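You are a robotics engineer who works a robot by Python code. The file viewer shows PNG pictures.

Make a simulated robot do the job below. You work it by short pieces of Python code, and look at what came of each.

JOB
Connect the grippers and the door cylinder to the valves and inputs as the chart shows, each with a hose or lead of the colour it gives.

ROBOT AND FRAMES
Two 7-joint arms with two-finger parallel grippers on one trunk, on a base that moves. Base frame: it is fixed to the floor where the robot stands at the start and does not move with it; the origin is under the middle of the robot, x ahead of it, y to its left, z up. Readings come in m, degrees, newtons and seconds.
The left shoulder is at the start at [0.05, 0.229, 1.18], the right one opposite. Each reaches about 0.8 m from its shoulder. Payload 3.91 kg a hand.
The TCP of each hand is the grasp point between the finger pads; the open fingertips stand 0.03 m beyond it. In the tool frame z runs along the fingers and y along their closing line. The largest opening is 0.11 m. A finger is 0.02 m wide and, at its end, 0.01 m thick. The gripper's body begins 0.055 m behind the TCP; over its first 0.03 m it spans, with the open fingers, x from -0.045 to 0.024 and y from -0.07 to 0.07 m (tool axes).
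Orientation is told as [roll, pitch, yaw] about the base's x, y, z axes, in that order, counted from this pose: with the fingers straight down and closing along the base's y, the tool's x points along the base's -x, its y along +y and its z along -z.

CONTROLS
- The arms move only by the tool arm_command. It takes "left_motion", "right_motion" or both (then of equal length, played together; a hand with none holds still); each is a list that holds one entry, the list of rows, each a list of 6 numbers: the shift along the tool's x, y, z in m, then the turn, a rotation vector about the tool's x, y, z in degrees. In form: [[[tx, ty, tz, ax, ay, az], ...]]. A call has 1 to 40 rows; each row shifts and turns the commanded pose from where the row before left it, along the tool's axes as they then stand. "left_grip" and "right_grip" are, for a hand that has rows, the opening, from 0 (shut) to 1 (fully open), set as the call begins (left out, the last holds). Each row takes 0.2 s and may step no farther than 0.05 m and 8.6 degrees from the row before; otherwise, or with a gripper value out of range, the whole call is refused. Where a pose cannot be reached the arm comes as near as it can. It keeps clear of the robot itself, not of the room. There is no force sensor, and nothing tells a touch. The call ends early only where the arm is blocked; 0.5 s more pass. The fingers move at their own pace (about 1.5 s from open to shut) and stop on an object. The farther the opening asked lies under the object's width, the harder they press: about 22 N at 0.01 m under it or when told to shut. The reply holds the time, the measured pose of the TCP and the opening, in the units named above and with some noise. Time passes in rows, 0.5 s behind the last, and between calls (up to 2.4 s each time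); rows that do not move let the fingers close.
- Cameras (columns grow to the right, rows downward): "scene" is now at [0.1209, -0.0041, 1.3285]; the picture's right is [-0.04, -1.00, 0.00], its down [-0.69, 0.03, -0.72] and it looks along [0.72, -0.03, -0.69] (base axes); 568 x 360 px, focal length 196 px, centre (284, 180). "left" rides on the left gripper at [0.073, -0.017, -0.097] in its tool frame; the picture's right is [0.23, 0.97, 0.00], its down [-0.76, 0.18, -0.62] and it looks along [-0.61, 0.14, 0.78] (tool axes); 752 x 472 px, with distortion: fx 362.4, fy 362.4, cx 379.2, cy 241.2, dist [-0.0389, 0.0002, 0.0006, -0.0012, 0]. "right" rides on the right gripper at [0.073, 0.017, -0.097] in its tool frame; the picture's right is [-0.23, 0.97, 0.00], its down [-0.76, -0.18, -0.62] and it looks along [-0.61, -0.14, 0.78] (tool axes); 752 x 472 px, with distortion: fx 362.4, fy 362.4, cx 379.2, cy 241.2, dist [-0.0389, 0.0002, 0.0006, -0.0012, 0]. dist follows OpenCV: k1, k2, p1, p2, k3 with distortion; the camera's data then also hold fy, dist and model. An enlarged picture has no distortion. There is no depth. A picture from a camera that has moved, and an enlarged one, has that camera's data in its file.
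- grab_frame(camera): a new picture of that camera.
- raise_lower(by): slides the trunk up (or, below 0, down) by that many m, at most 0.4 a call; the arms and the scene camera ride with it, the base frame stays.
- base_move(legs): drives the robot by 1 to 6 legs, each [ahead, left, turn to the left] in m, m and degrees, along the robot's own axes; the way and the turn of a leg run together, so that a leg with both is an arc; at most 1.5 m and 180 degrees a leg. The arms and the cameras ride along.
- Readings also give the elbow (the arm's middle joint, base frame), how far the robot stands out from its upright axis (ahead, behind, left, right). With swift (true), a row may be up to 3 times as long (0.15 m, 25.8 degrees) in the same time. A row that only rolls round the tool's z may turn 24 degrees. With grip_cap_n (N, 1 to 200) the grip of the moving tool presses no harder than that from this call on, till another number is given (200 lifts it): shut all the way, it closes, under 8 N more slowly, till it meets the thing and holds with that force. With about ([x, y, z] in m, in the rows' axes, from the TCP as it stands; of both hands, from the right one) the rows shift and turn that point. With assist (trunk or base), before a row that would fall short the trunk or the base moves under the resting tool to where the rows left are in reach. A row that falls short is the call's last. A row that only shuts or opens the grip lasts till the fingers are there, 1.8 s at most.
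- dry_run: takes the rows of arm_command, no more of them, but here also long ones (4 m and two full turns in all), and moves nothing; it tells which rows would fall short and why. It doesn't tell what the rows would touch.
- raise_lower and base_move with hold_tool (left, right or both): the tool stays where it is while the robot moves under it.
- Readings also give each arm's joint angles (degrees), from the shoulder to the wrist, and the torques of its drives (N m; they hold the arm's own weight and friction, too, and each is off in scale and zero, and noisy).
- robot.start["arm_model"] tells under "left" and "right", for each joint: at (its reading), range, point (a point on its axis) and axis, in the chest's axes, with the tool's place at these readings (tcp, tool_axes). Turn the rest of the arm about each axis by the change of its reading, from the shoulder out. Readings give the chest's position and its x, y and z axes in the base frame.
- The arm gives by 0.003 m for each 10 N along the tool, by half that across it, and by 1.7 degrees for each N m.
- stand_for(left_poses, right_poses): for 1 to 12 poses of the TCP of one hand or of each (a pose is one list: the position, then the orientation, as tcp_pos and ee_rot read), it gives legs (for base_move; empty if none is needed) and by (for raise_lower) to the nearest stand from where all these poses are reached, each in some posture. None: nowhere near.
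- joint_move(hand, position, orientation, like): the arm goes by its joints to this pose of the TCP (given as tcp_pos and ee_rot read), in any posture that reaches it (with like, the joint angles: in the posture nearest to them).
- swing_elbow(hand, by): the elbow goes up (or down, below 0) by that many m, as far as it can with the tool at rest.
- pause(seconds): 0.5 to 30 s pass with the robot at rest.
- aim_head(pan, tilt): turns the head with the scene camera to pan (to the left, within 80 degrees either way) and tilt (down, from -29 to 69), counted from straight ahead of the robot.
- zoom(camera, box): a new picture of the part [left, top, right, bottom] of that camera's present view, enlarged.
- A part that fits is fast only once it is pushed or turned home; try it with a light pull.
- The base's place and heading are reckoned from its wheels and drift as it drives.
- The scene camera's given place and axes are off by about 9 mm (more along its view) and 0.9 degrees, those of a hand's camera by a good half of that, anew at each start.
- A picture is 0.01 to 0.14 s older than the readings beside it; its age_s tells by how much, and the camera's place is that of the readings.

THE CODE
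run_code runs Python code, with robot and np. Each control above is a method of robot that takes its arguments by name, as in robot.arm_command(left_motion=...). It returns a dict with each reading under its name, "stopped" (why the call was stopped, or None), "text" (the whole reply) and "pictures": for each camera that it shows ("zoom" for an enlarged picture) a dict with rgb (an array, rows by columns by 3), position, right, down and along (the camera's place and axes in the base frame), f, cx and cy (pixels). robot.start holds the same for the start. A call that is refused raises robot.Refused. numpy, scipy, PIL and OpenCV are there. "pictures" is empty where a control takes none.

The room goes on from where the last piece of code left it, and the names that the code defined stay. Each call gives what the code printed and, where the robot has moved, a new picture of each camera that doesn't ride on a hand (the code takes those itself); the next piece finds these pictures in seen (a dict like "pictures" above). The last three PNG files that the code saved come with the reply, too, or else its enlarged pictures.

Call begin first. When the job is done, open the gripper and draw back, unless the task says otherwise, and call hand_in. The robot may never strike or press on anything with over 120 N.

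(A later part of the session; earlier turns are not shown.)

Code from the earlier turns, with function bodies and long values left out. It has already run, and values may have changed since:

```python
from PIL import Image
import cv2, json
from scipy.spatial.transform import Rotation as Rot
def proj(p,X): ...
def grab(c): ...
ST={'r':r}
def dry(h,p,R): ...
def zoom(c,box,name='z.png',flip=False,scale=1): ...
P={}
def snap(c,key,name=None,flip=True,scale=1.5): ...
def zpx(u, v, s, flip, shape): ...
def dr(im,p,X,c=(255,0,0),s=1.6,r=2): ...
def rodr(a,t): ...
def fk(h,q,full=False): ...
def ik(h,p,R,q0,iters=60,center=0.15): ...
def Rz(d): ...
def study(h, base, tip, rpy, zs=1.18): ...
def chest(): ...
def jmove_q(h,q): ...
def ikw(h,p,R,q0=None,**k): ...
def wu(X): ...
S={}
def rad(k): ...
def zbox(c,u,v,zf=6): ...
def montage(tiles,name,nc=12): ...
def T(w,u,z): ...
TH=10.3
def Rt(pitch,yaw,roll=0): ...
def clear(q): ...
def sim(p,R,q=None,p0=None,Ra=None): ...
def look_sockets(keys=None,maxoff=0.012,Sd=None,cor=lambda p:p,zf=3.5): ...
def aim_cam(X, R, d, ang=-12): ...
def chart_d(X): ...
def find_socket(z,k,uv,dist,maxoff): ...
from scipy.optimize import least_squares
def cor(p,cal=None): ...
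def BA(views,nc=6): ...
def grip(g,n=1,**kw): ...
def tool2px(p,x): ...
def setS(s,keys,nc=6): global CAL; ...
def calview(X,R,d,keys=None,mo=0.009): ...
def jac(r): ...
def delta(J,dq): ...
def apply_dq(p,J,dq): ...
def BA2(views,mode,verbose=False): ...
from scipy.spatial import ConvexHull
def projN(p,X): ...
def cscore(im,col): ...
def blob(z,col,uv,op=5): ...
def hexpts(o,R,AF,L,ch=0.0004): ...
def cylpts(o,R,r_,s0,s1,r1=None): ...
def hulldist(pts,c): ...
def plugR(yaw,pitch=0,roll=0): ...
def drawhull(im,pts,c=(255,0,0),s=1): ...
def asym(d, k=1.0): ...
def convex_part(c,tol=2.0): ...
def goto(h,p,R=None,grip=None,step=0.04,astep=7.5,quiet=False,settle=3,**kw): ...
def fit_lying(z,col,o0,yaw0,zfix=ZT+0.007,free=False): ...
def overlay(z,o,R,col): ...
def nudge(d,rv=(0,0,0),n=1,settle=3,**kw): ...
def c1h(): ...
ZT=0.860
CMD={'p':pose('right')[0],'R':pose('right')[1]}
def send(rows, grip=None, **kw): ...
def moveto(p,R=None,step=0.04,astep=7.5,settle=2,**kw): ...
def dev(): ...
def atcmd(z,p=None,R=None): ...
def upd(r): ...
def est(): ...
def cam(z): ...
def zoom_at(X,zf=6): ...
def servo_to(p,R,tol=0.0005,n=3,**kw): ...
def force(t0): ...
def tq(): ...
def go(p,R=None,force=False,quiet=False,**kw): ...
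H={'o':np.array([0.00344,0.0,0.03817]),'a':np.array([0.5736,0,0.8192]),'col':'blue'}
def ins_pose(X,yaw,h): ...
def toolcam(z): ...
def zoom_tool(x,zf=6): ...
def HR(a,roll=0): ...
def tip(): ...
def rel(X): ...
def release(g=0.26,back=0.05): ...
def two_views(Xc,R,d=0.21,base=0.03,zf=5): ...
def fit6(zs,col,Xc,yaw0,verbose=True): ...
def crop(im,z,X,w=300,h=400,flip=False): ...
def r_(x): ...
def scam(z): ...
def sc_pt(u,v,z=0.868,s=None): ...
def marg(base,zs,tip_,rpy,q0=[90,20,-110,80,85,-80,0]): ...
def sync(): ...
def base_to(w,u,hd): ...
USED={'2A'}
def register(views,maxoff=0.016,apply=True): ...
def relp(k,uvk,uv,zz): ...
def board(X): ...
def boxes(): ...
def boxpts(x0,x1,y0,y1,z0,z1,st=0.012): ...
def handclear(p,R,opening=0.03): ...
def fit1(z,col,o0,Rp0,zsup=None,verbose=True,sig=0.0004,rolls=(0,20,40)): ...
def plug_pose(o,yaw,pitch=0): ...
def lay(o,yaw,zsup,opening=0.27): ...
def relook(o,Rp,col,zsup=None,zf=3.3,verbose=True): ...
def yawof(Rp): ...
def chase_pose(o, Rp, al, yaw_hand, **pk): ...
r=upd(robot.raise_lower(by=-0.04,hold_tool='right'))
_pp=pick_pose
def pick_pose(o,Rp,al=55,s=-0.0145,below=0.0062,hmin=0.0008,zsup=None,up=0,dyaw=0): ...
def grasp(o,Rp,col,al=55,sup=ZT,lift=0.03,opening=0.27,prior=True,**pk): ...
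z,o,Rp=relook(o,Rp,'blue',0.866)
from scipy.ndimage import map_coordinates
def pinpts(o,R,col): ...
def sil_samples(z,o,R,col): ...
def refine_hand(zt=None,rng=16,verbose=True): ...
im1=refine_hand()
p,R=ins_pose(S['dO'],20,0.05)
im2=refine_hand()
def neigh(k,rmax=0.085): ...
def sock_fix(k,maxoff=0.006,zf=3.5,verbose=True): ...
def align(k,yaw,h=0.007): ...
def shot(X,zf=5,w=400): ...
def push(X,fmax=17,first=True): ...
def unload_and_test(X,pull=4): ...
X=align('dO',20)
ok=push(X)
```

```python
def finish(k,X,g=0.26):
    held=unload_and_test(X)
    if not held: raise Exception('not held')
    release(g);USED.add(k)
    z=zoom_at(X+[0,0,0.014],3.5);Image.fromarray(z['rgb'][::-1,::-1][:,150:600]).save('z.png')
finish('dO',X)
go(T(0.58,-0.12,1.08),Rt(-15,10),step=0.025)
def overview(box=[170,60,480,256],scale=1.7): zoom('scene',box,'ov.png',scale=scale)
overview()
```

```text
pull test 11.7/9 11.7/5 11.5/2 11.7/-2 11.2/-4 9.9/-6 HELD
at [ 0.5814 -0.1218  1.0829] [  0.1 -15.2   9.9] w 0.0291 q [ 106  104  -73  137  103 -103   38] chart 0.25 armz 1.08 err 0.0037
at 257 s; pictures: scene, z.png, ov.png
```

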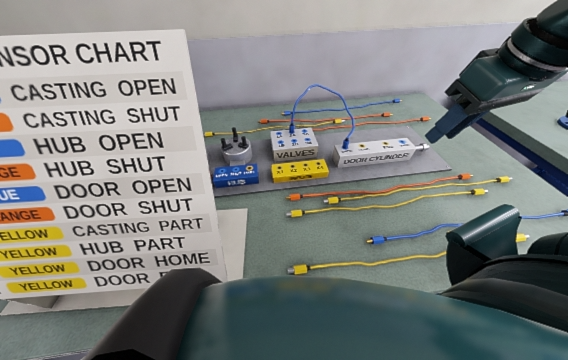

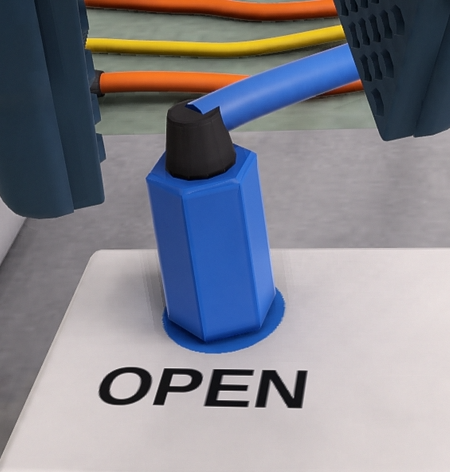

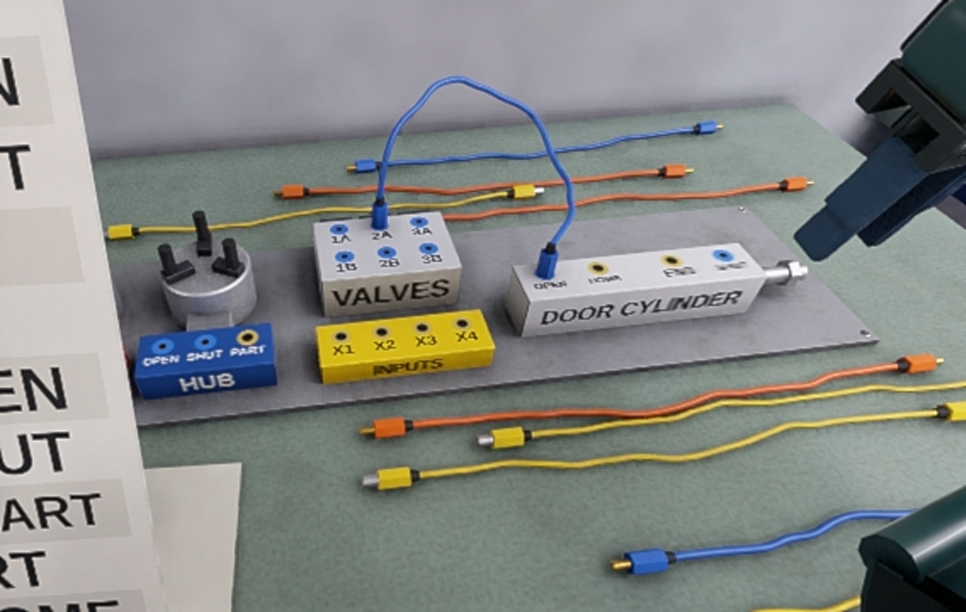

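```python
s=seen['scene']
def ovp(u,v,box=[170,60,480,256],scale=1.7,z=0.867):
    return sc_pt(box[0]+(u+0.5)/scale*(box[2]-box[0])/568-0.5,box[1]+(v+0.5)/scale*(box[2]-box[0])/568-0.5,z)
for n,uv in dict(B3L=(365,166),B3R=(706,128),O3L=(292,191),O3R=(675,171),Y4L=(122,232),Y4R=(522,191),O2R=(794,184),O1L=(389,428),O1R=(918,364),Y3L=(508,437),Y2L=(395,478),B1L=(650,561)).items(): print(n,wu(ovp(*uv)))
cB=ovp(650,561)
r=upd(robot.raise_lower(by=0.11));sync();print(ST['r']['chest position'])
def hover(c,yaw,col,al=55,sup=ZT,up=0.035,opening=0.4,prior=True,**kw):
    Rp=plugR(yaw+TH);o=np.r_[c[:2],sup+0.007]+0.012*Rp[:,0]
    p,R=pick_pose(o,Rp,al,zsup=sup,up=up,**kw);go(p,R,step=0.02,grip=opening)
    z=zoom_at(o-0.010*Rp[:,0],3);o,Rp=fit1(z,col,o,Rp,sup if prior else None)
    Image.fromarray(overlay(z,o,Rp,col)).save('z.png');return o,Rp
go(T(0.52,-0.07,1.02),Rt(55,-90))
o,Rp=hover(cB,89,'blue')
```

```text
B3L [1.0484 0.0756 0.867 ]
B3R [ 1.0615 -0.392   0.867 ]
O3L [1.0073 0.1716 0.867 ]
O3R [ 0.9668 -0.2974  0.867 ]
Y4L [0.9577 0.367  0.867 ]
Y4R [ 0.9576 -0.0987  0.867 ]
O2R [ 0.9139 -0.4201  0.867 ]
O1L [0.6395 0.1239 0.867 ]
O1R [ 0.6307 -0.3451  0.867 ]
Y3L [0.6148 0.0317 0.867 ]
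Y2L [0.5922 0.1284 0.867 ]
B1L [ 0.4985 -0.0307  0.867 ]
[0.1891, 0.2289, 1.2522]
at [ 0.5185 -0.0694  1.0191] [ -0.7  55.  -90.8] w 0.0291 q [  90  121 -117  128  133  -58   85] chart 0.28 armz 1.03 err 0.0018
at [ 0.495  -0.0534  0.9203] [  0.1  55.2 -91.1] w 0.044 q [  95  112 -144  121  136  -42   68] chart 0.26 armz 0.93 err 0.0035
centre [ 0.4973 -0.0271  0.8674] yaw(table) 88.6 pitch(down+) -0.9 roll 1.7 low 0.8601 res 0.27
at 265 s; pictures: scene, z.png
```

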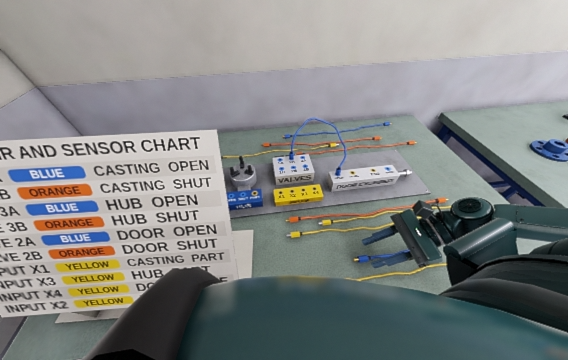

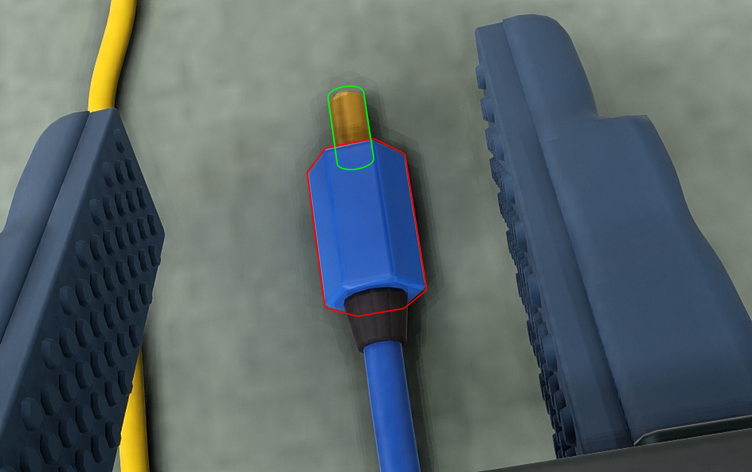

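```python
grasp(o,Rp,'blue')
im1=refine_hand()
go(T(0.50,0.03,1.0),step=0.02)
go(T(0.53,0.13,1.12),Rt(40,-75),step=0.02)
overview()
```

```text
centre [ 0.4977 -0.0255  0.866 ] yaw(table) 88.3 pitch(down+) 0.0 roll -0.8 low 0.8589 res 0.36
in tool [-3.8 -0.4 28.4] [ 0.574 -0.005  0.819] F [0.  1.2 0.2] C1h -0.0
width 0.015
in-hand shift along 0.23 lateral -0.18 mm, score 8.8
at [0.4982 0.0306 1.0003] [  0.3  54.9 -90.9] w 0.015 q [  69  105 -112  141  128  -27   93] chart 0.18 armz 1.01 err 0.0019
Traceback (most recent call last):
  File "code62", line 5, in <module>
    go(T(0.53,0.13,1.12),Rt(40,-75),step=0.02)
    ~~^^^^^^^^^^^^^^^^^^^^^^^^^^^^^^^^^^^^^^^^
  File "code36", line 6, in go
    if not force and (s_['err']>0.003 or s_['chart']<0.025 or s_['armz']<0.885): raise Exception('unsafe '+str(s_))
                                                                                 ^^^^^^^^^^^^^^^^^^^^^^^^^^^^^^^^^^
Exception: unsafe {'q': array([ 78.,  74., -74., 143., 109., -59., 152.]), 'err': np.float64(0.0331), 'margin': 0, 'chart': np.float64(0.079), 'armz': np.float64(1.044)}
at 273 s; pictures: scene, m.png
```

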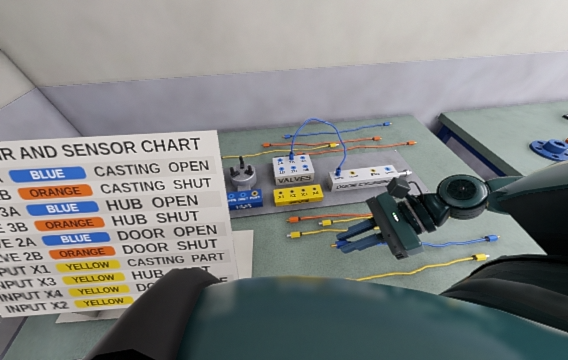

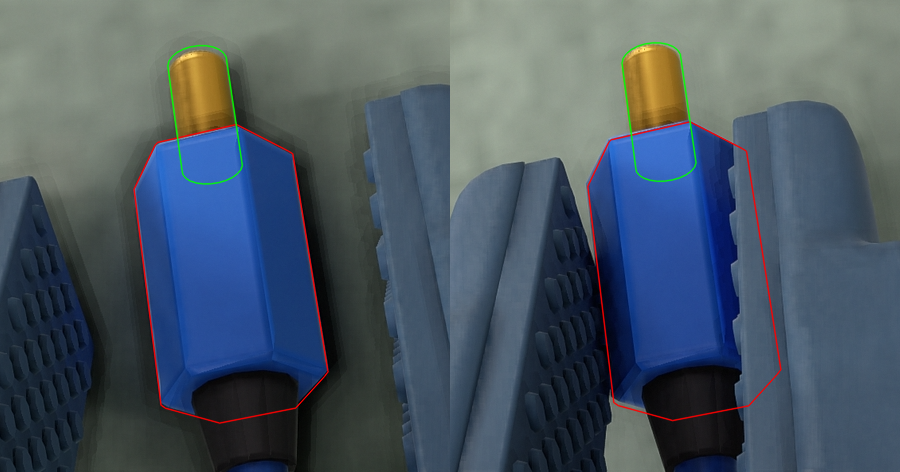

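```python
go(T(0.57,0.15,1.06),Rt(55,-90),step=0.02)
go(T(0.60,0.16,1.14),Rt(40,-80),step=0.02)
overview()
```

```text
at [0.5698 0.1504 1.0588] [  0.   55.2 -90.3] w 0.015 q [ 74  76 -94 138  95 -27 152] chart 0.06 armz 1.07 err 0.0012
at [0.6004 0.1604 1.1378] [ -0.2  40.  -80.4] w 0.015 q [ 93  65 -86 129 111 -57 154] chart 0.05 armz 1.17 err 0.0022
at 277 s; pictures: scene, ov.png
```

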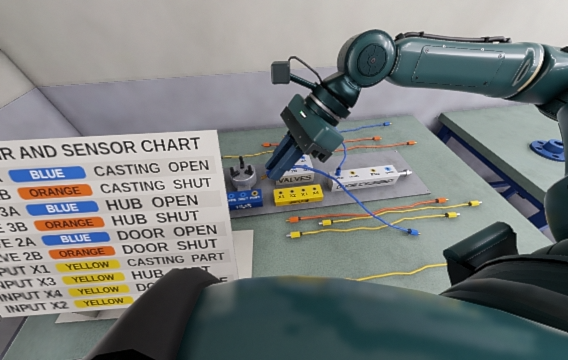

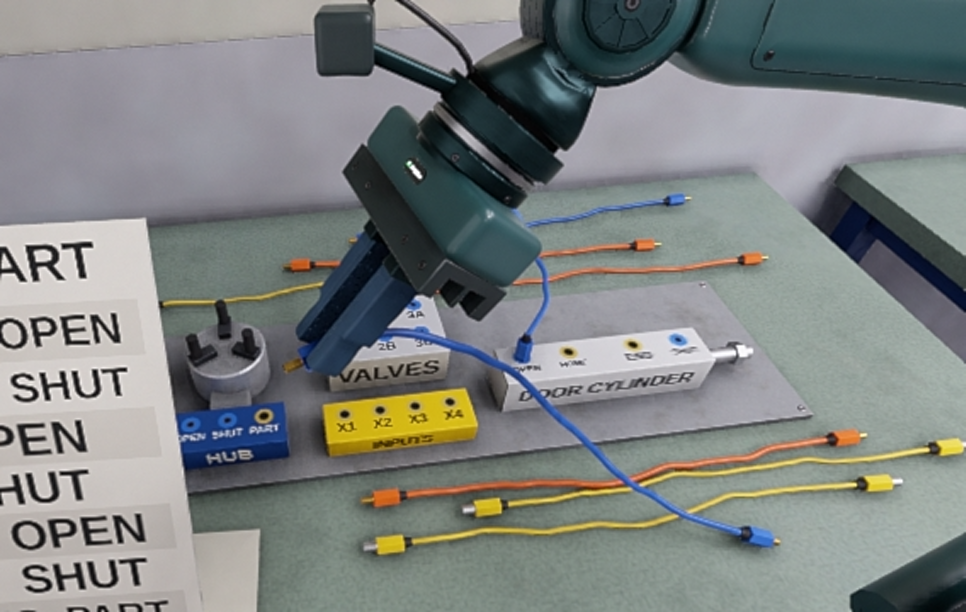

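```python
p,R=ins_pose(S['1A'],-3,0.03)
go(T(0.66,0.125,1.14),Rt(0,-35),step=0.02,astep=6)
go(T(0.72,0.13,1.08),R,step=0.02,astep=6)
print(wu(ovp(757,536)));s=grab('scene')
go(T(0.77,0.135,1.0),R,step=0.02)
go(p,R,step=0.02)
im2=refine_hand();Image.fromarray(im2[:,150:600]).save('z.png')
overview()
```

```text
at [0.6599 0.1248 1.1389] [ -0.4   0.1 -35.3] w 0.0151 q [103  45 -91 113 102 -94 117] chart 0.03 armz 1.20 err 0.0011
at [0.7169 0.1301 1.0797] [  0.  -35.   -3.5] w 0.0151 q [ 100   44 -105  124   57  -85  102] chart 0.05 armz 1.12 err 0.0031
[ 0.5464 -0.1961  0.867 ]
at [0.771  0.1328 1.0001] [ -0.  -34.7  -3.2] w 0.0151 q [  91   40 -110  110   48  -74   99] chart 0.06 armz 1.04 err 0.0024
at [0.8313 0.1322 0.9857] [ -0.  -34.7  -3.2] w 0.0151 q [  90   37 -110   96   50  -66   90] chart 0.11 armz 1.03 err 0.0035
in-hand shift along 0.03 lateral 0.05 mm, score 8.5
at 286 s; pictures: scene, z.png, ov.png
```

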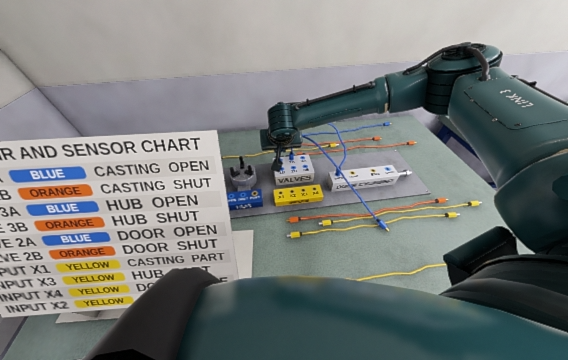

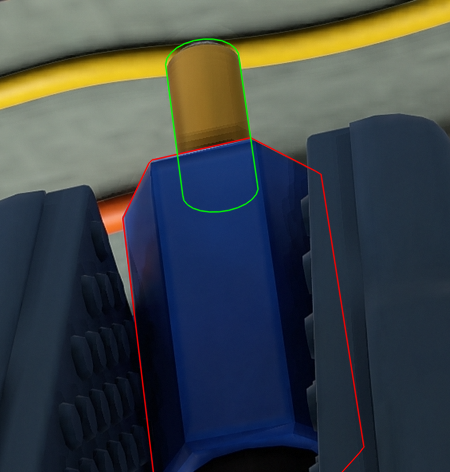

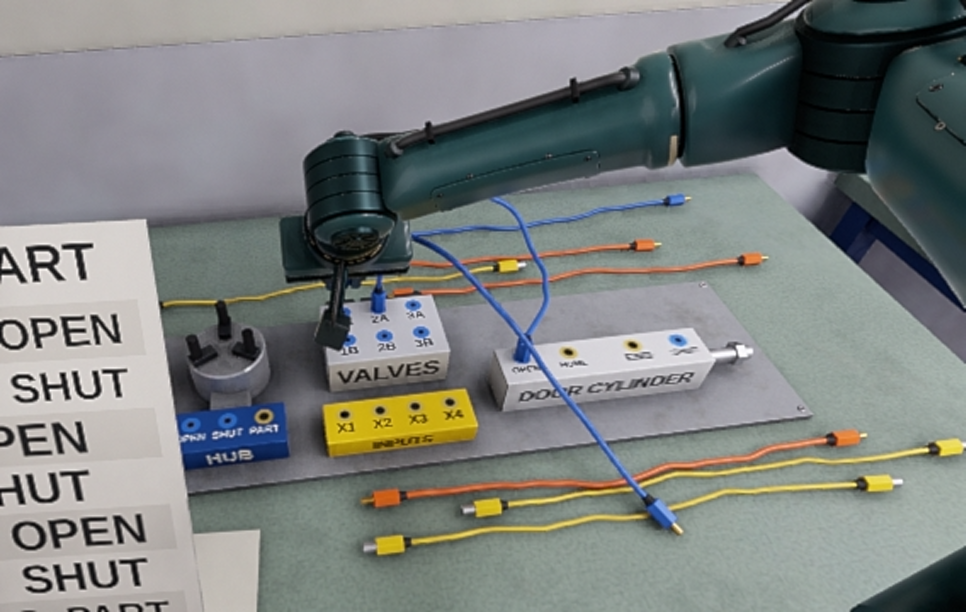

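```python
X=align('1A',-3);ok=push(X);print(ok)
```

```text
{'body': [(37, 'chucks'), (60, '2A'), (65, 'valves')], 'fingers': [(2, 'valves'), (6, '2A'), (49, 'plate')]}
seen ['1A', '2B', '3A'] shift [ 0.3 -0.3 -0. ] res 0.26 tip-socket [-0.7 -0.4 15.6]
seen ['1A', '1B', '2B', '3A'] shift [ 0.7 -0.2 -0. ] res 0.24 tip-socket [1.2 0.1 7.6]
seen ['1A', '1B', '2B', '3A'] shift [ 0.4 -0.6 -0.4] res 0.23 tip-socket [0.3 0.3 6.4]
depth/force -1.1/-0 0.9/2 3.4/2 3.9/4 5.6/4 6.7/5 7.1/6 5.8/8 6.9/11 9.8/9 10.9/10 13.7/13 12.3/18 F [-1.3 -5.6 17.9] rel [  1.1   0.2 -12.3] w 0.015
True
at 299 s; pictures: scene, m.png
```

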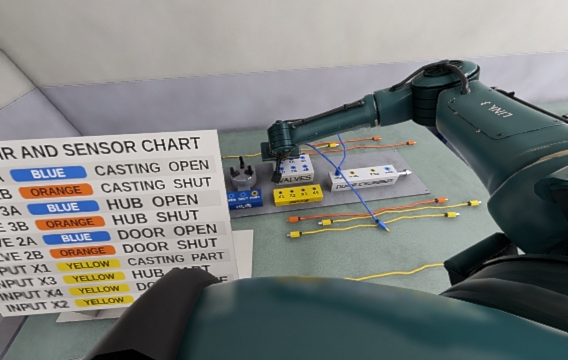

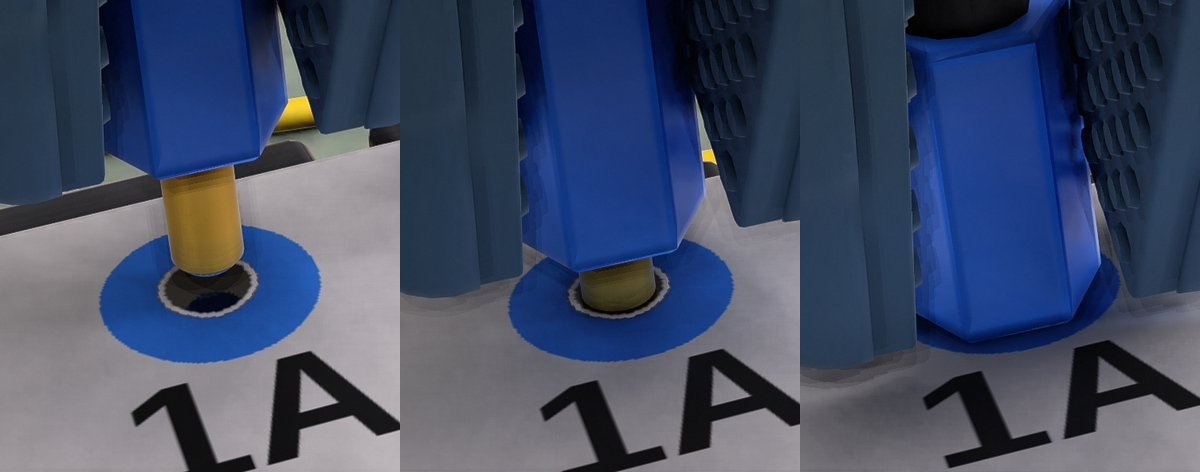

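```python
finish('1A',X,0.24)
go(T(0.72,0.13,1.07),step=0.02,quiet=True)
go(T(0.70,0.10,1.14),Rt(-10,10),step=0.025,quiet=True)
go(T(0.62,-0.12,1.12),Rt(10,40),step=0.025)
overview()
```

```text
pull test 11.9/10 12.1/1 12.5/1 12.4/-0 12.6/-1 13.1/-4 12.6/-6 HELD
at [ 0.615  -0.1198  1.1207] [ 0.2 10.2 39.6] w 0.0267 q [ 105   88  -95  123   99 -109   11] chart 0.28 armz 1.18 err 0.0050
at 315 s; pictures: scene, z.png, ov.png
```

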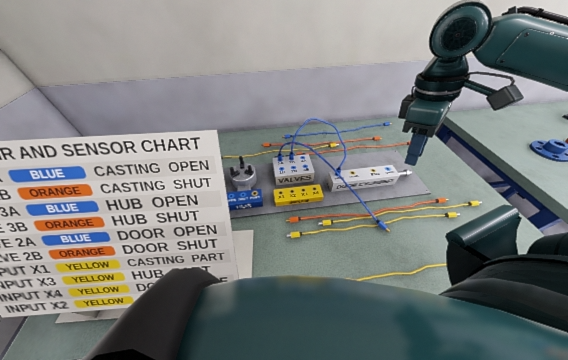

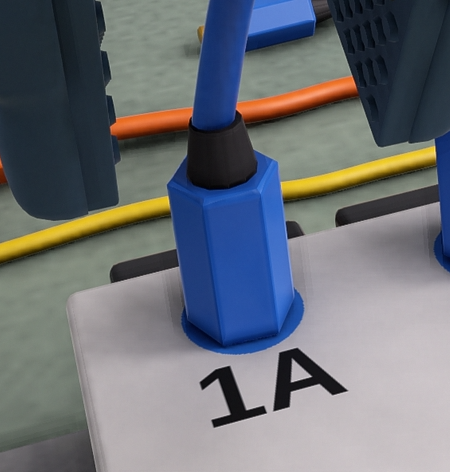

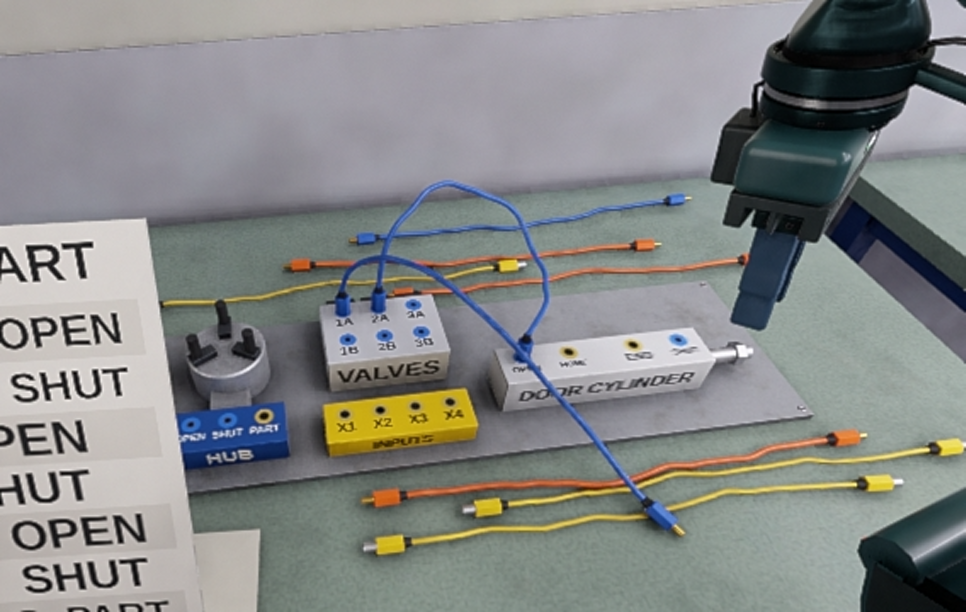

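```python
c=ovp(660,514,z=0.872);tp=ovp(681,532,z=0.866);yw=np.degrees(np.arctan2(*(wu(tp)-wu(c))[[1,0]]));print(wu(c),yw)
Rp=plugR(yw+TH,15);o=c+0.012*Rp[:,0]
for al in(35,42,48):
    p,R=pick_pose(o,Rp,al);print(al,handclear(p,R),sim(p,R))
p,R=pick_pose(o,Rp,35,up=0.045);go(p,R,step=0.02,grip=0.42)
z,o,Rp=relook(o,Rp,'blue',None,zf=3)
Image.fromarray(overlay(z,o,Rp,'blue')).save('z.png')
```

```text
[ 0.5788 -0.1185  0.872 ] -141.87220869363392
35 {'body': [(40, 'door'), (58, 'plate'), (63, 'dO')], 'fingers': [(7, 'table'), (46, 'plate'), (76, 'door')]} {'q': array([  72.,   66., -107.,  106.,   84.,  -94.,   18.]), 'err': np.float64(0.0), 'margin': 9, 'chart': np.float64(0.238), 'armz': np.float64(0.935)}
42 {'body': [(30, 'door'), (48, 'dO'), (48, 'plate')], 'fingers': [(7, 'table'), (43, 'plate'), (68, 'door')]} {'q': array([  73.,   61., -109.,  100.,   88.,  -98.,   18.]), 'err': np.float64(0.0), 'margin': 9, 'chart': np.float64(0.23), 'armz': np.float64(0.925)}
48 {'body': [(20, 'door'), (32, 'dO'), (38, 'plate')], 'fingers': [(7, 'table'), (39, 'plate'), (62, 'door')]} {'q': array([  73.,   56., -112.,   95.,   91., -102.,   17.]), 'err': np.float64(0.0), 'margin': 8, 'chart': np.float64(0.225), 'armz': np.float64(0.915)}
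at [ 0.5861 -0.1093  0.944 ] [ 0.1 35.1 37.8] w 0.0455 q [  87   69 -116  112   90  -96   20] chart 0.24 armz 0.98 err 0.0038
centre [ 0.5771 -0.1202  0.8708] yaw(table) -145.6 pitch(down+) 15.1 roll 7.1 low 0.8606 res 0.34
at 318 s; pictures: scene, z.png
```

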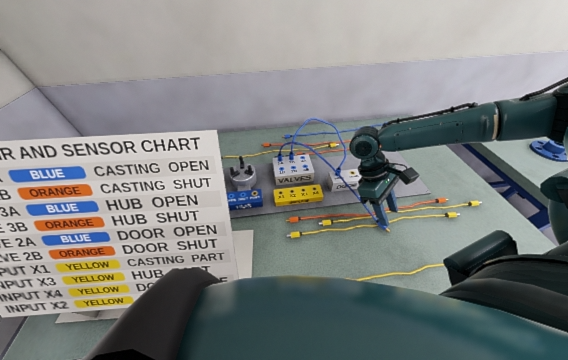

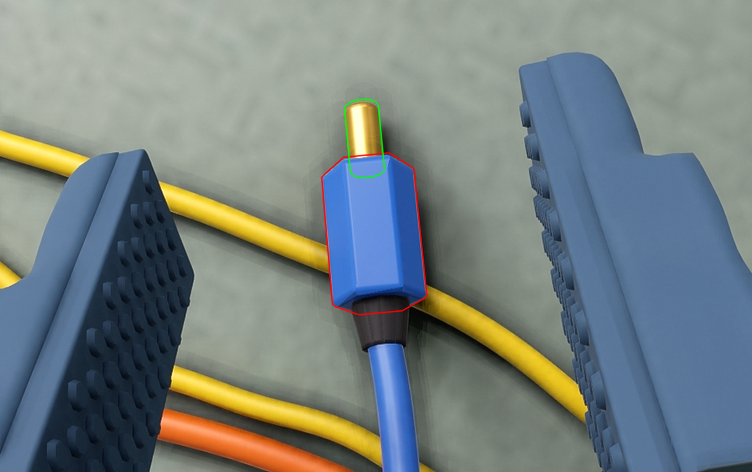

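```python
p,R=pick_pose(o,Rp,42,up=0.018);go(p,R,step=0.01,astep=4,grip=0.36)
z,o,Rp=relook(o,Rp,'blue',ZT)
grasp(o,Rp,'blue',al=42,hmin=0.0054,opening=0.27)
im1=refine_hand();print(H)
```

```text
at [ 0.5876 -0.1109  0.9131] [ 0.3 42.1 34.5] w 0.0398 q [  81   62 -117  102   93  -96   20] chart 0.24 armz 0.94 err 0.0033
centre [ 0.5771 -0.1201  0.8699] yaw(table) -145.7 pitch(down+) 13.9 roll 7.2 low 0.8599 res 0.25
centre [ 0.5764 -0.1206  0.8693] yaw(table) -145.8 pitch(down+) 13.4 roll 6.4 low 0.8594 res 0.38
in tool [-4.8  0.8 29.6] [0.563 0.    0.827] F [ 0.3  0.  -0.1] C1h 5.5
width 0.0151
in-hand shift along 0.08 lateral -0.32 mm, score 7.8
{'o': array([ 0.00198225, -0.00032326,  0.03961631]), 'a': array([0.56284983, 0.        , 0.82655918]), 'col': 'blue', 'roll': np.float64(6.428305944089907)}
at 325 s; pictures: scene, m.png
```

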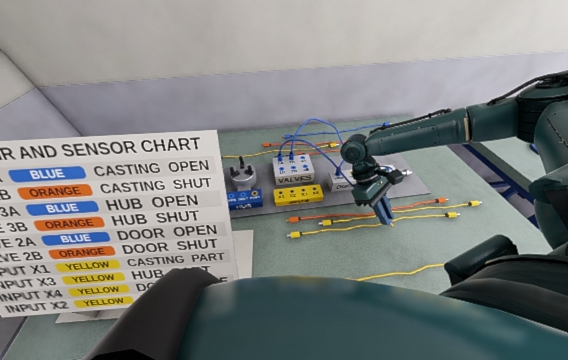

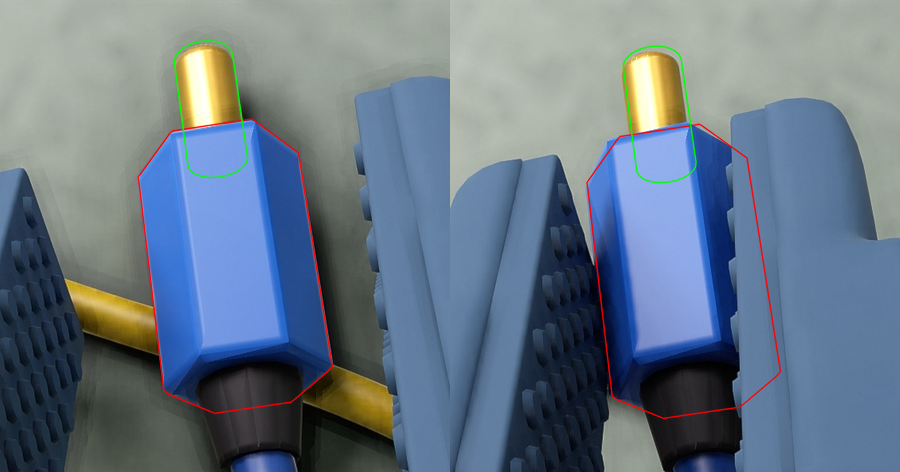

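```python
def refine_hand(zt=None,rng=16,verbose=True,full=True,apply_pitch=True):
    zt=zt or zoom_tool(H['o']-0.004*H['a'],5)
    lab=cv2.GaussianBlur(cv2.cvtColor(zt['rgb'],cv2.COLOR_RGB2Lab).astype(np.float32),(0,0),1.2);gx=cv2.Sobel(lab,cv2.CV_32F,1,0)/8;gy=cv2.Sobel(lab,cv2.CV_32F,0,1)/8
    def score(sm,dx,dy):
        c=[sm[:,1]+dy,sm[:,0]+dx];g=sum((map_coordinates(gx[...,i],c,order=1)*sm[:,2]+map_coordinates(gy[...,i],c,order=1)*sm[:,3])**2*w_ for i,w_ in enumerate((0.5,2,2)))
        return (np.minimum(np.sqrt(g),12)*sm[:,4]).sum()/sm[:,4].sum()
    def model(dp):
        a=rodr(np.array([0,1.,0]),np.radians(dp))@H['a'];return H['o']-0.015*H['a']+0.015*a,a
    def search(dp,ro,cx,cy,rg,st):
        o_,a=model(dp);sm=sil_samples(zt,o_,HR(a,ro),H['col']);off=projN(zt,[H['o']])[0]-projN(zt,[o_])[0]
        b=max((score(sm,cx+off[0]+dx,cy+off[1]+dy),cx+dx,cy+dy) for dx in np.arange(-rg,rg+.01,st) for dy in np.arange(-rg,rg+.01,st));return (*b,dp,ro)
    best=search(0,H['roll'],0,0,rng,2)
    if full:
        best=max(search(0,H['roll']+dr_,best[1],best[2],3,1) for dr_ in range(-30,30,5))
        best=max(search(dp,best[4],best[1],best[2],3,1) for dp in range(-8,9,1))
        best=max(search(best[3],best[4]+dr_,best[1],best[2],1,1) for dr_ in(-3,-1.5,0,1.5,3))
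    best=search(best[3],best[4],best[1],best[2],1,0.5)
    B=np.c_[H['a'],[0,1.,0]];J=np.array([(projN(zt,[H['o']+1e-3*b])[0]-projN(zt,[H['o']])[0]) for b in B.T]).T
    uv=projN(zt,[H['o']])[0]+best[1:3];o_,a=model(best[3] if apply_pitch else 0)
    dd=np.linalg.solve(J,uv-projN(zt,[o_])[0]);H.update(o=o_+B@dd*1e-3,a=a,roll=(best[4]+30)%60-30)
    if verbose: print('in-hand shift along %.2f lateral %.2f mm, pitch %d roll %.0f score %.1f'%(*dd,best[3],H['roll'],best[0]),(H['o']*1000).round(1),'lean %.1f'%np.degrees(np.arctan2(a[0],a[2])))
    im=zt['rgb'].copy();Rr=HR(H['a'],H['roll']);drawhull(im,projN(zt,hexpts(H['o'],Rr,0.014,0.024)));drawhull(im,projN(zt,pinpts(H['o'],Rr,H['col'])),(0,255,0))
    return im
im1=refine_hand(apply_pitch=False)
go(T(0.63,-0.06,1.0),Rt(25,40),step=0.015)
p,R=ins_pose(S['cO'],80,0.04);print(handclear(*ins_pose(S['cO'],80,-0.012)))
go(T(0.68,0.06,1.08),Rt(-15,60),step=0.02)
print(sim(T(0.735,0.22,1.05),R))
im2=refine_hand(apply_pitch=False)
montage([im1[:,150:600],im2[:,150:600]],'m.png');overview()
```

```text
in-hand shift along 0.02 lateral -0.08 mm, pitch -2 roll -0 score 11.7 [ 2.  -0.4 39.6] lean 34.3
at [ 0.6266 -0.0583  1.0004] [ 0.1 25.4 39.8] w 0.015 q [  93   66 -109  113   94  -98   22] chart 0.20 armz 1.05 err 0.0038
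{'body': [(19, 'chucks'), (54, 'hubcast'), (85, 'plate')], 'fingers': [(2, 'hubcast'), (5, 'chucks'), (33, 'plate')]}
at [0.6771 0.0625 1.0816] [  0.2 -15.2  59.9] w 0.015 q [ 98  67 -96 123  90 -74  10] chart 0.13 armz 1.14 err 0.0042
{'q': array([ 82.,  45., -88., 103.,  89., -54., -10.]), 'err': np.float64(0.0), 'margin': 24, 'chart': np.float64(0.066), 'armz': np.float64(1.089)}
in-hand shift along 0.07 lateral 0.09 mm, pitch -1 roll -0 score 10.9 [ 2.  -0.3 39.7] lean 34.3
at 329 s; pictures: scene, m.png, ov.png
```

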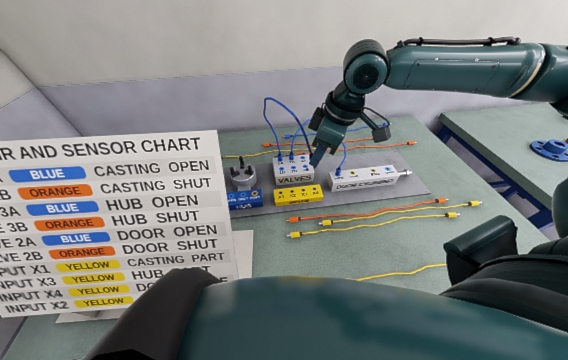

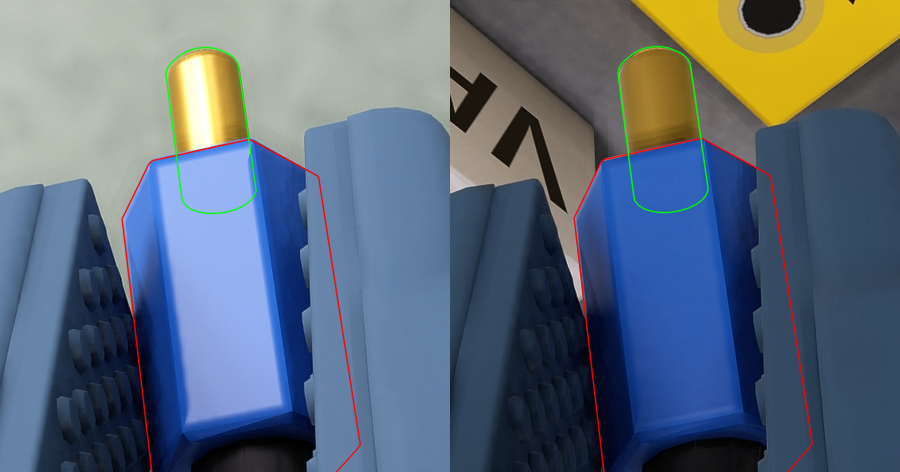

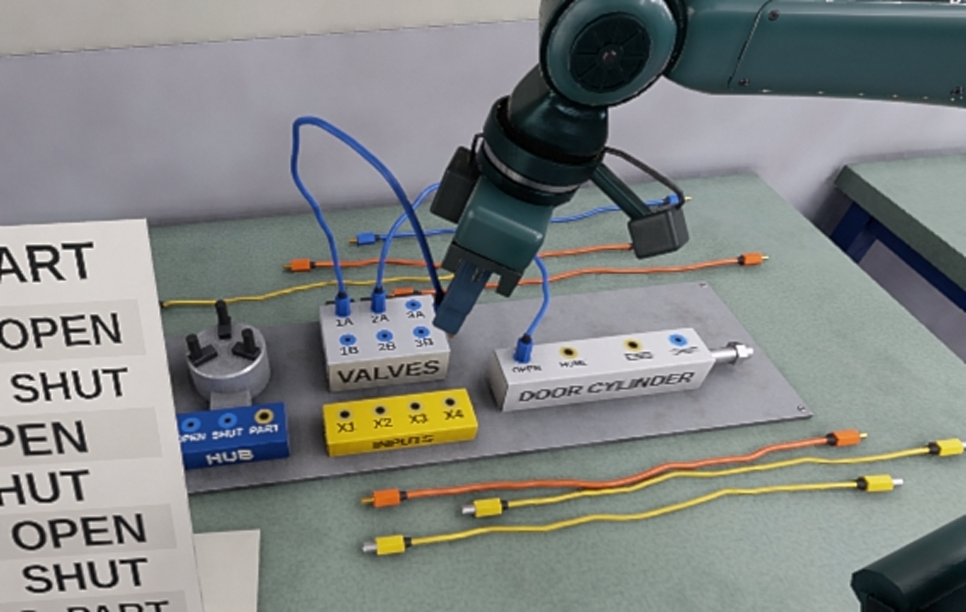

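```python
p,R=ins_pose(S['cO'],76,0.035)
go(T(0.725,0.22,1.04),R,step=0.02)
go(T(0.735,0.33,1.0),R,step=0.015)
print(sim(p,R),sim(*ins_pose(S['cO'],76,-0.012)))
go(p,R,step=0.012)
im2=refine_hand(apply_pitch=False)
snap('right','v',scale=1);overview()
```

```text
at [0.7228 0.2213 1.0395] [ -0.  -34.2  75.6] w 0.015 q [ 87  45 -96 107  85 -49   0] chart 0.05 armz 1.08 err 0.0026
at [0.7341 0.3308 1.0009] [ -0.  -34.2  75.6] w 0.015 q [ 83  24 -97  90  80 -46   6] chart 0.05 armz 1.04 err 0.0015
{'q': array([ 77.,   9., -93.,  73.,  77., -47.,   4.]), 'err': np.float64(0.0), 'margin': 32, 'chart': np.float64(0.033), 'armz': np.float64(1.017)} {'q': array([ 72.,   7., -95.,  69.,  75., -43.,   2.]), 'err': np.float64(0.0), 'margin': 30, 'chart': np.float64(0.029), 'armz': np.float64(0.97)}
at [0.7307 0.4136 0.9784] [ -0.  -34.2  75.6] w 0.015 q [ 80   9 -97  73  80 -45   6] chart 0.03 armz 1.02 err 0.0016
in-hand shift along -0.05 lateral 0.03 mm, pitch -1 roll -0 score 10.5 [ 2.  -0.3 39.6] lean 34.3
at 336 s; pictures: scene, v.png, ov.png
```

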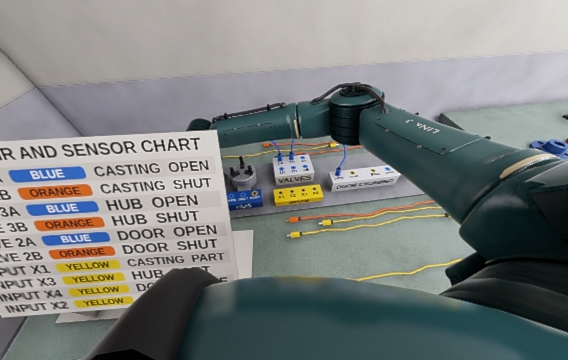

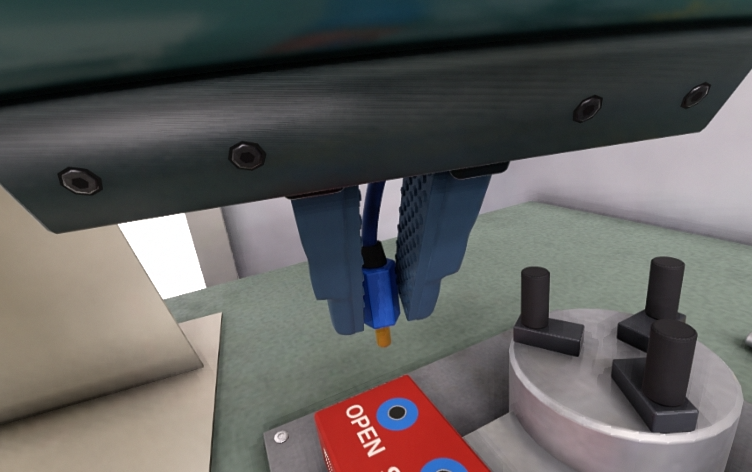

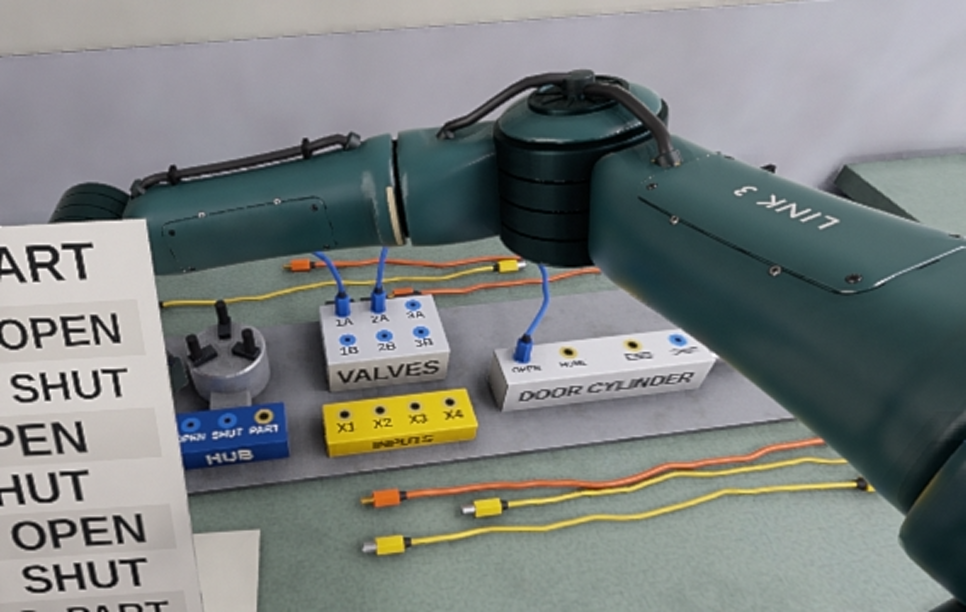

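```python
X=align('cO',76);ok=push(X);print(ok)
```

```text
{'body': [(19, 'chucks'), (55, 'hubcast'), (85, 'plate')], 'fingers': [(2, 'hubcast'), (10, 'chucks'), (33, 'plate')]}
seen ['cO', 'cS'] shift [-0.6  0.4  0.5] res 0.08 tip-socket [ 0.6 -0.9 15.8]
seen ['cO', 'cS'] shift [0.4 0.8 1.2] res 0.09 tip-socket [ 0.1 -0.   6.8]
depth/force 1.0/1 3.0/2 3.9/4 4.7/5 6.3/5 7.1/7 8.8/9 9.6/13 13.8/10 13.4/12 13.5/15 13.3/17 12.7/19 F [-0.6 -3.  19.5] rel [ -0.7   0.3 -12.7] w 0.0151
True
at 348 s; pictures: scene, m.png
```

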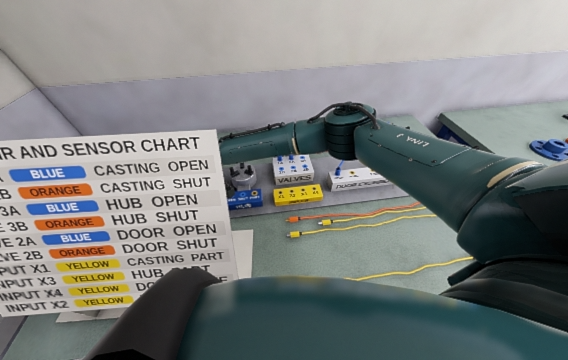

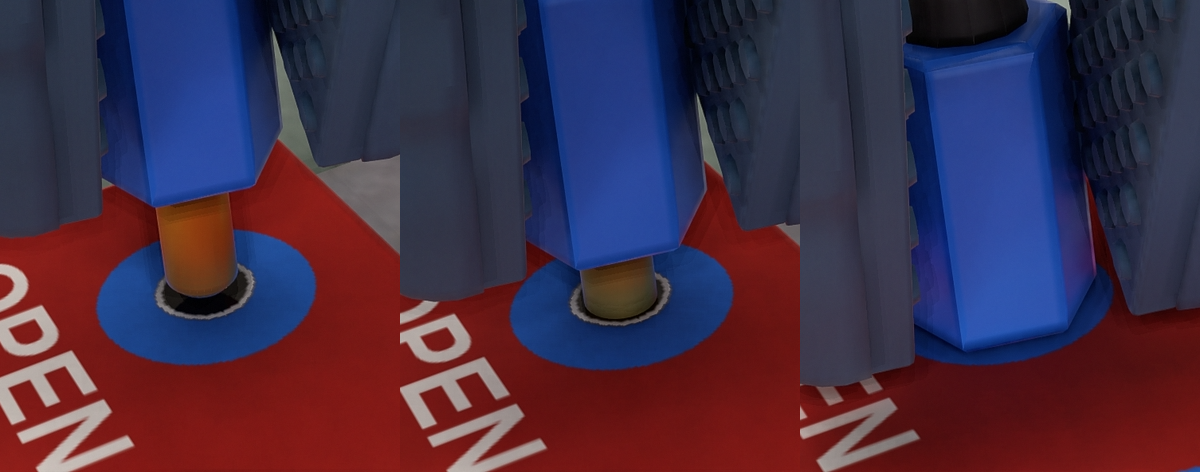

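```python
finish('cO',X,0.26)
go(T(0.722,0.30,0.995),step=0.015)
go(T(0.70,0.20,1.02),step=0.02)
snap('right','v',scale=1)
go(T(0.62,0.05,1.05),Rt(-20,50),step=0.025)
go(T(0.60,-0.15,1.10),Rt(-20,20),step=0.03)
overview()
```

```text
pull test 12.9/13 12.5/6 12.3/1 14.1/-1 14.6/-3 14.1/-4 13.8/-6 HELD
at [0.7208 0.3002 0.9958] [ -0.1 -34.5  76. ] w 0.0289 q [ 82  30 -99  96  78 -44   7] chart 0.03 armz 1.04 err 0.0014
at [0.6984 0.2006 1.0181] [ -0.1 -34.5  76. ] w 0.0289 q [ 85  50 -99 113  81 -45   2] chart 0.04 armz 1.06 err 0.0026
at [0.6179 0.0523 1.049 ] [ -0.  -20.1  49.8] w 0.0289 q [  93   76 -100  140   76  -68   30] chart 0.14 armz 1.10 err 0.0033
at [ 0.5964 -0.1462  1.0976] [  0.1 -20.1  20. ] w 0.0289 q [100 116 -91 138  88 -79  16] chart 0.28 armz 1.15 err 0.0057
at 367 s; pictures: scene, z.png, v.png, ov.png
```

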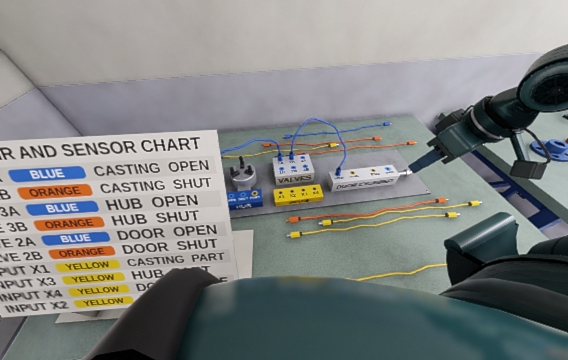

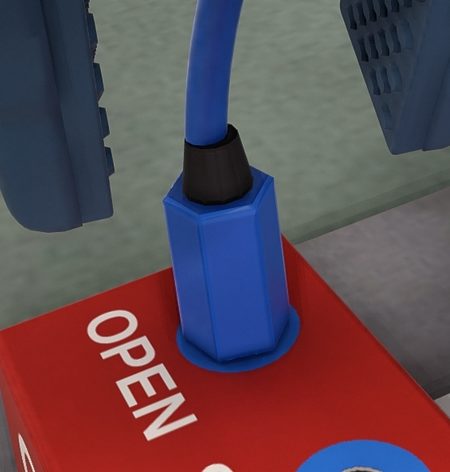

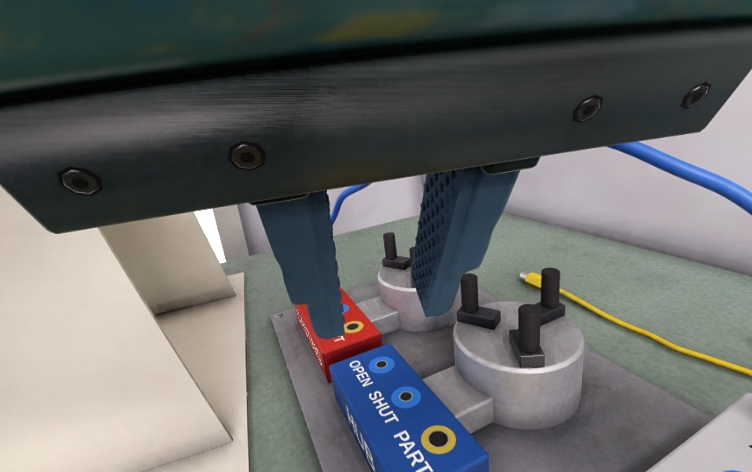

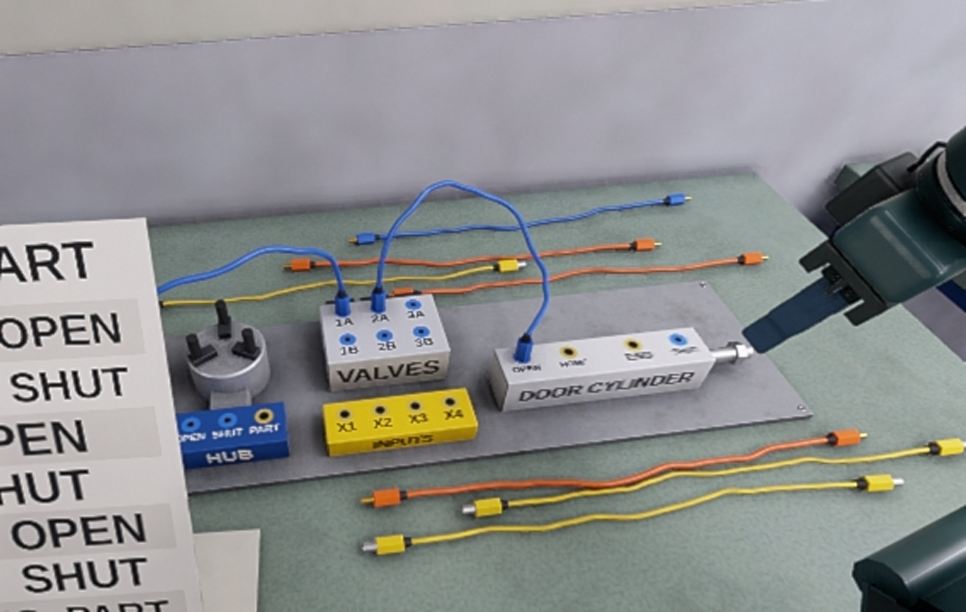

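```python
for base in[(0.24,-0.15,20),(0.24,-0.2,24),(0.235,-0.1,20)]:
    for zs_ in(1.10,1.15): print(base,zs_,[marg(base,zs_,(1.06,-0.39,0.87),(0,55,y)) for y in(120,125,130,135,140)],[marg(base,zs_,(0.967,-0.30,0.87),(0,55,y)) for y in(100,110,120)],[marg(base,zs_,(0.958,-0.10,0.87),(0,55,y)) for y in(110,120,130)],marg(base,zs_,(0.85,0.053,0.92),(0,-35,0)))
print(study('right',(0.24,-0.15,20),(1.06,-0.39,0.87),(0,55,135),1.14))
print(study('right',(0.24,-0.15,20),(0.98,-0.39,0.87),(0,55,180),1.14))
go(T(0.66,-0.10,1.12),Rt(-20,60),quiet=True)
base_to(0.235,-0.16,20)
robot.aim_head(pan=-22,tilt=42);sync()
```

```text
(0.24, -0.15, 20) 1.1 [-1, 14, 31, 41, 46] [-1, 17, 19] [-1, -1, -1] 26
(0.24, -0.15, 20) 1.15 [-1, -1, 20, 33, 41] [-1, 22, 22] [-1, -1, -1] 26
(0.24, -0.2, 24) 1.1 [-1, 22, 35, 39, 41] [-1, 15, 17] [-1, -1, -1] 22
(0.24, -0.2, 24) 1.15 [-1, -1, 26, 37, 45] [-1, 20, 20] [-1, -1, -1] 21
(0.235, -0.1, 20) 1.1 [-1, 18, 32, 41, 47] [11, 18, 21] [-1, -1, 22] 33
(0.235, -0.1, 20) 1.15 [-1, -1, 21, 33, 41] [-1, 22, 24] [-1, -1, 19] 35
[(35, array([ 75.,  29., -88.,  37.,  29., -68., -88.]), array([ 0.67, -0.38,  1.07])), (31, array([  83.,   28., -112.,   37., -133.,   64.,   98.]), array([ 0.67, -0.37,  1.1 ])), (21, array([63., -2., 48., 37., 95., 51., 57.]), array([ 0.63, -0.25,  1.01]))]
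[(54, array([  53.,   67.,  -68.,   90.,   25.,  -44., -111.]), array([ 0.57, -0.57,  1.06])), (11, array([ 44., -12.,  55.,  90.,  -9., -62., 139.]), array([ 0.56, -0.23,  0.93])), (9, array([  53.,   67.,  -67.,   90., -155.,   44.,   69.]), array([ 0.57, -0.57,  1.06]))]
base [ 0.2396 -0.1591  0.    ] 15.7 stopped in leg 2: the robot was blocked (the scanner: something stands in the base's way); the commanded pose is now the measured one
at 376 s; pictures: scene
```

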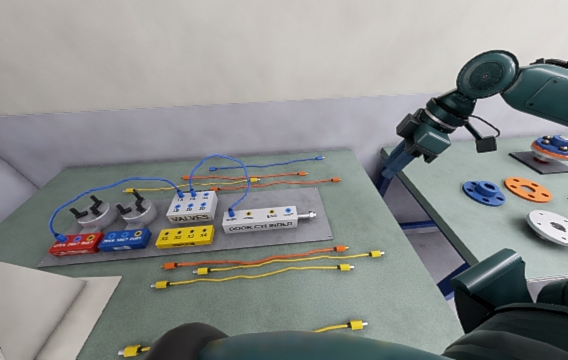

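```python
r=upd(robot.raise_lower(by=-0.12));print(r['stopped'],r['chest position']);sync();print(wu(CMD['p']))
cB=sc_pt(319,158,0.867);print(wu(cB))
Rp=plugR(-45+TH);o=cB+0.012*Rp[:,0]
for yw in(-55,-50,-45,-40):
    p,R=pick_pose(cB+0.012*plugR(yw+TH)[:,0],plugR(yw+TH),55);print(yw,ikw('right',p,R,[75,29,-88,37,29,-68,-88]))
go(T(0.80,-0.40,1.02),Rt(0,90),step=0.03)
go(T(0.92,-0.37,0.98),Rt(55,138),step=0.03,grip=0.5)
snap('right','v',flip=False,scale=1)
```

```text
None [0.2635, -0.1142, 1.1326]
[ 0.6811 -0.4337  1.0012]
[ 1.058  -0.3852  0.867 ]
-55 (array([ 77.06298191,   5.00655494, -84.32083436,   2.        ,  27.1655332 , -64.04902188, -91.92095626]), np.float64(0.027010059364360843), np.float64(0.0))
-50 (array([ 76.79706444,   6.07002905, -80.30914837,   3.03859532,  23.89591913, -60.33737412, -95.04018645]), np.float64(0.0121004465455481), np.float64(1.0385953194574853))
-45 (array([ 74.99137043,  13.94553744, -77.43310613,  17.88916648,  20.88148203, -62.75567136, -95.46862384]), np.float64(9.175085278814566e-10), np.float64(15.88916647829745))
-40 (array([ 73.52844251,  21.91293006, -78.75371312,  32.44222938,  21.64163241, -64.52620391, -95.39322108]), np.float64(4.2602406642594165e-16), np.float64(30.442229375378083))
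at [ 0.7967 -0.4025  1.0193] [-0.1  0.2 89.9] w 0.0289 q [  99   65  -88   91   94 -100  -47] chart 0.57 armz 1.08 err 0.0042
at [ 0.9217 -0.3699  0.9804] [  0.5  55.1 138.4] w 0.055 q [  99   44 -111   87   43  -89  -73] chart 0.49 armz 0.99 err 0.0017
at 383 s; pictures: scene, v.png
```

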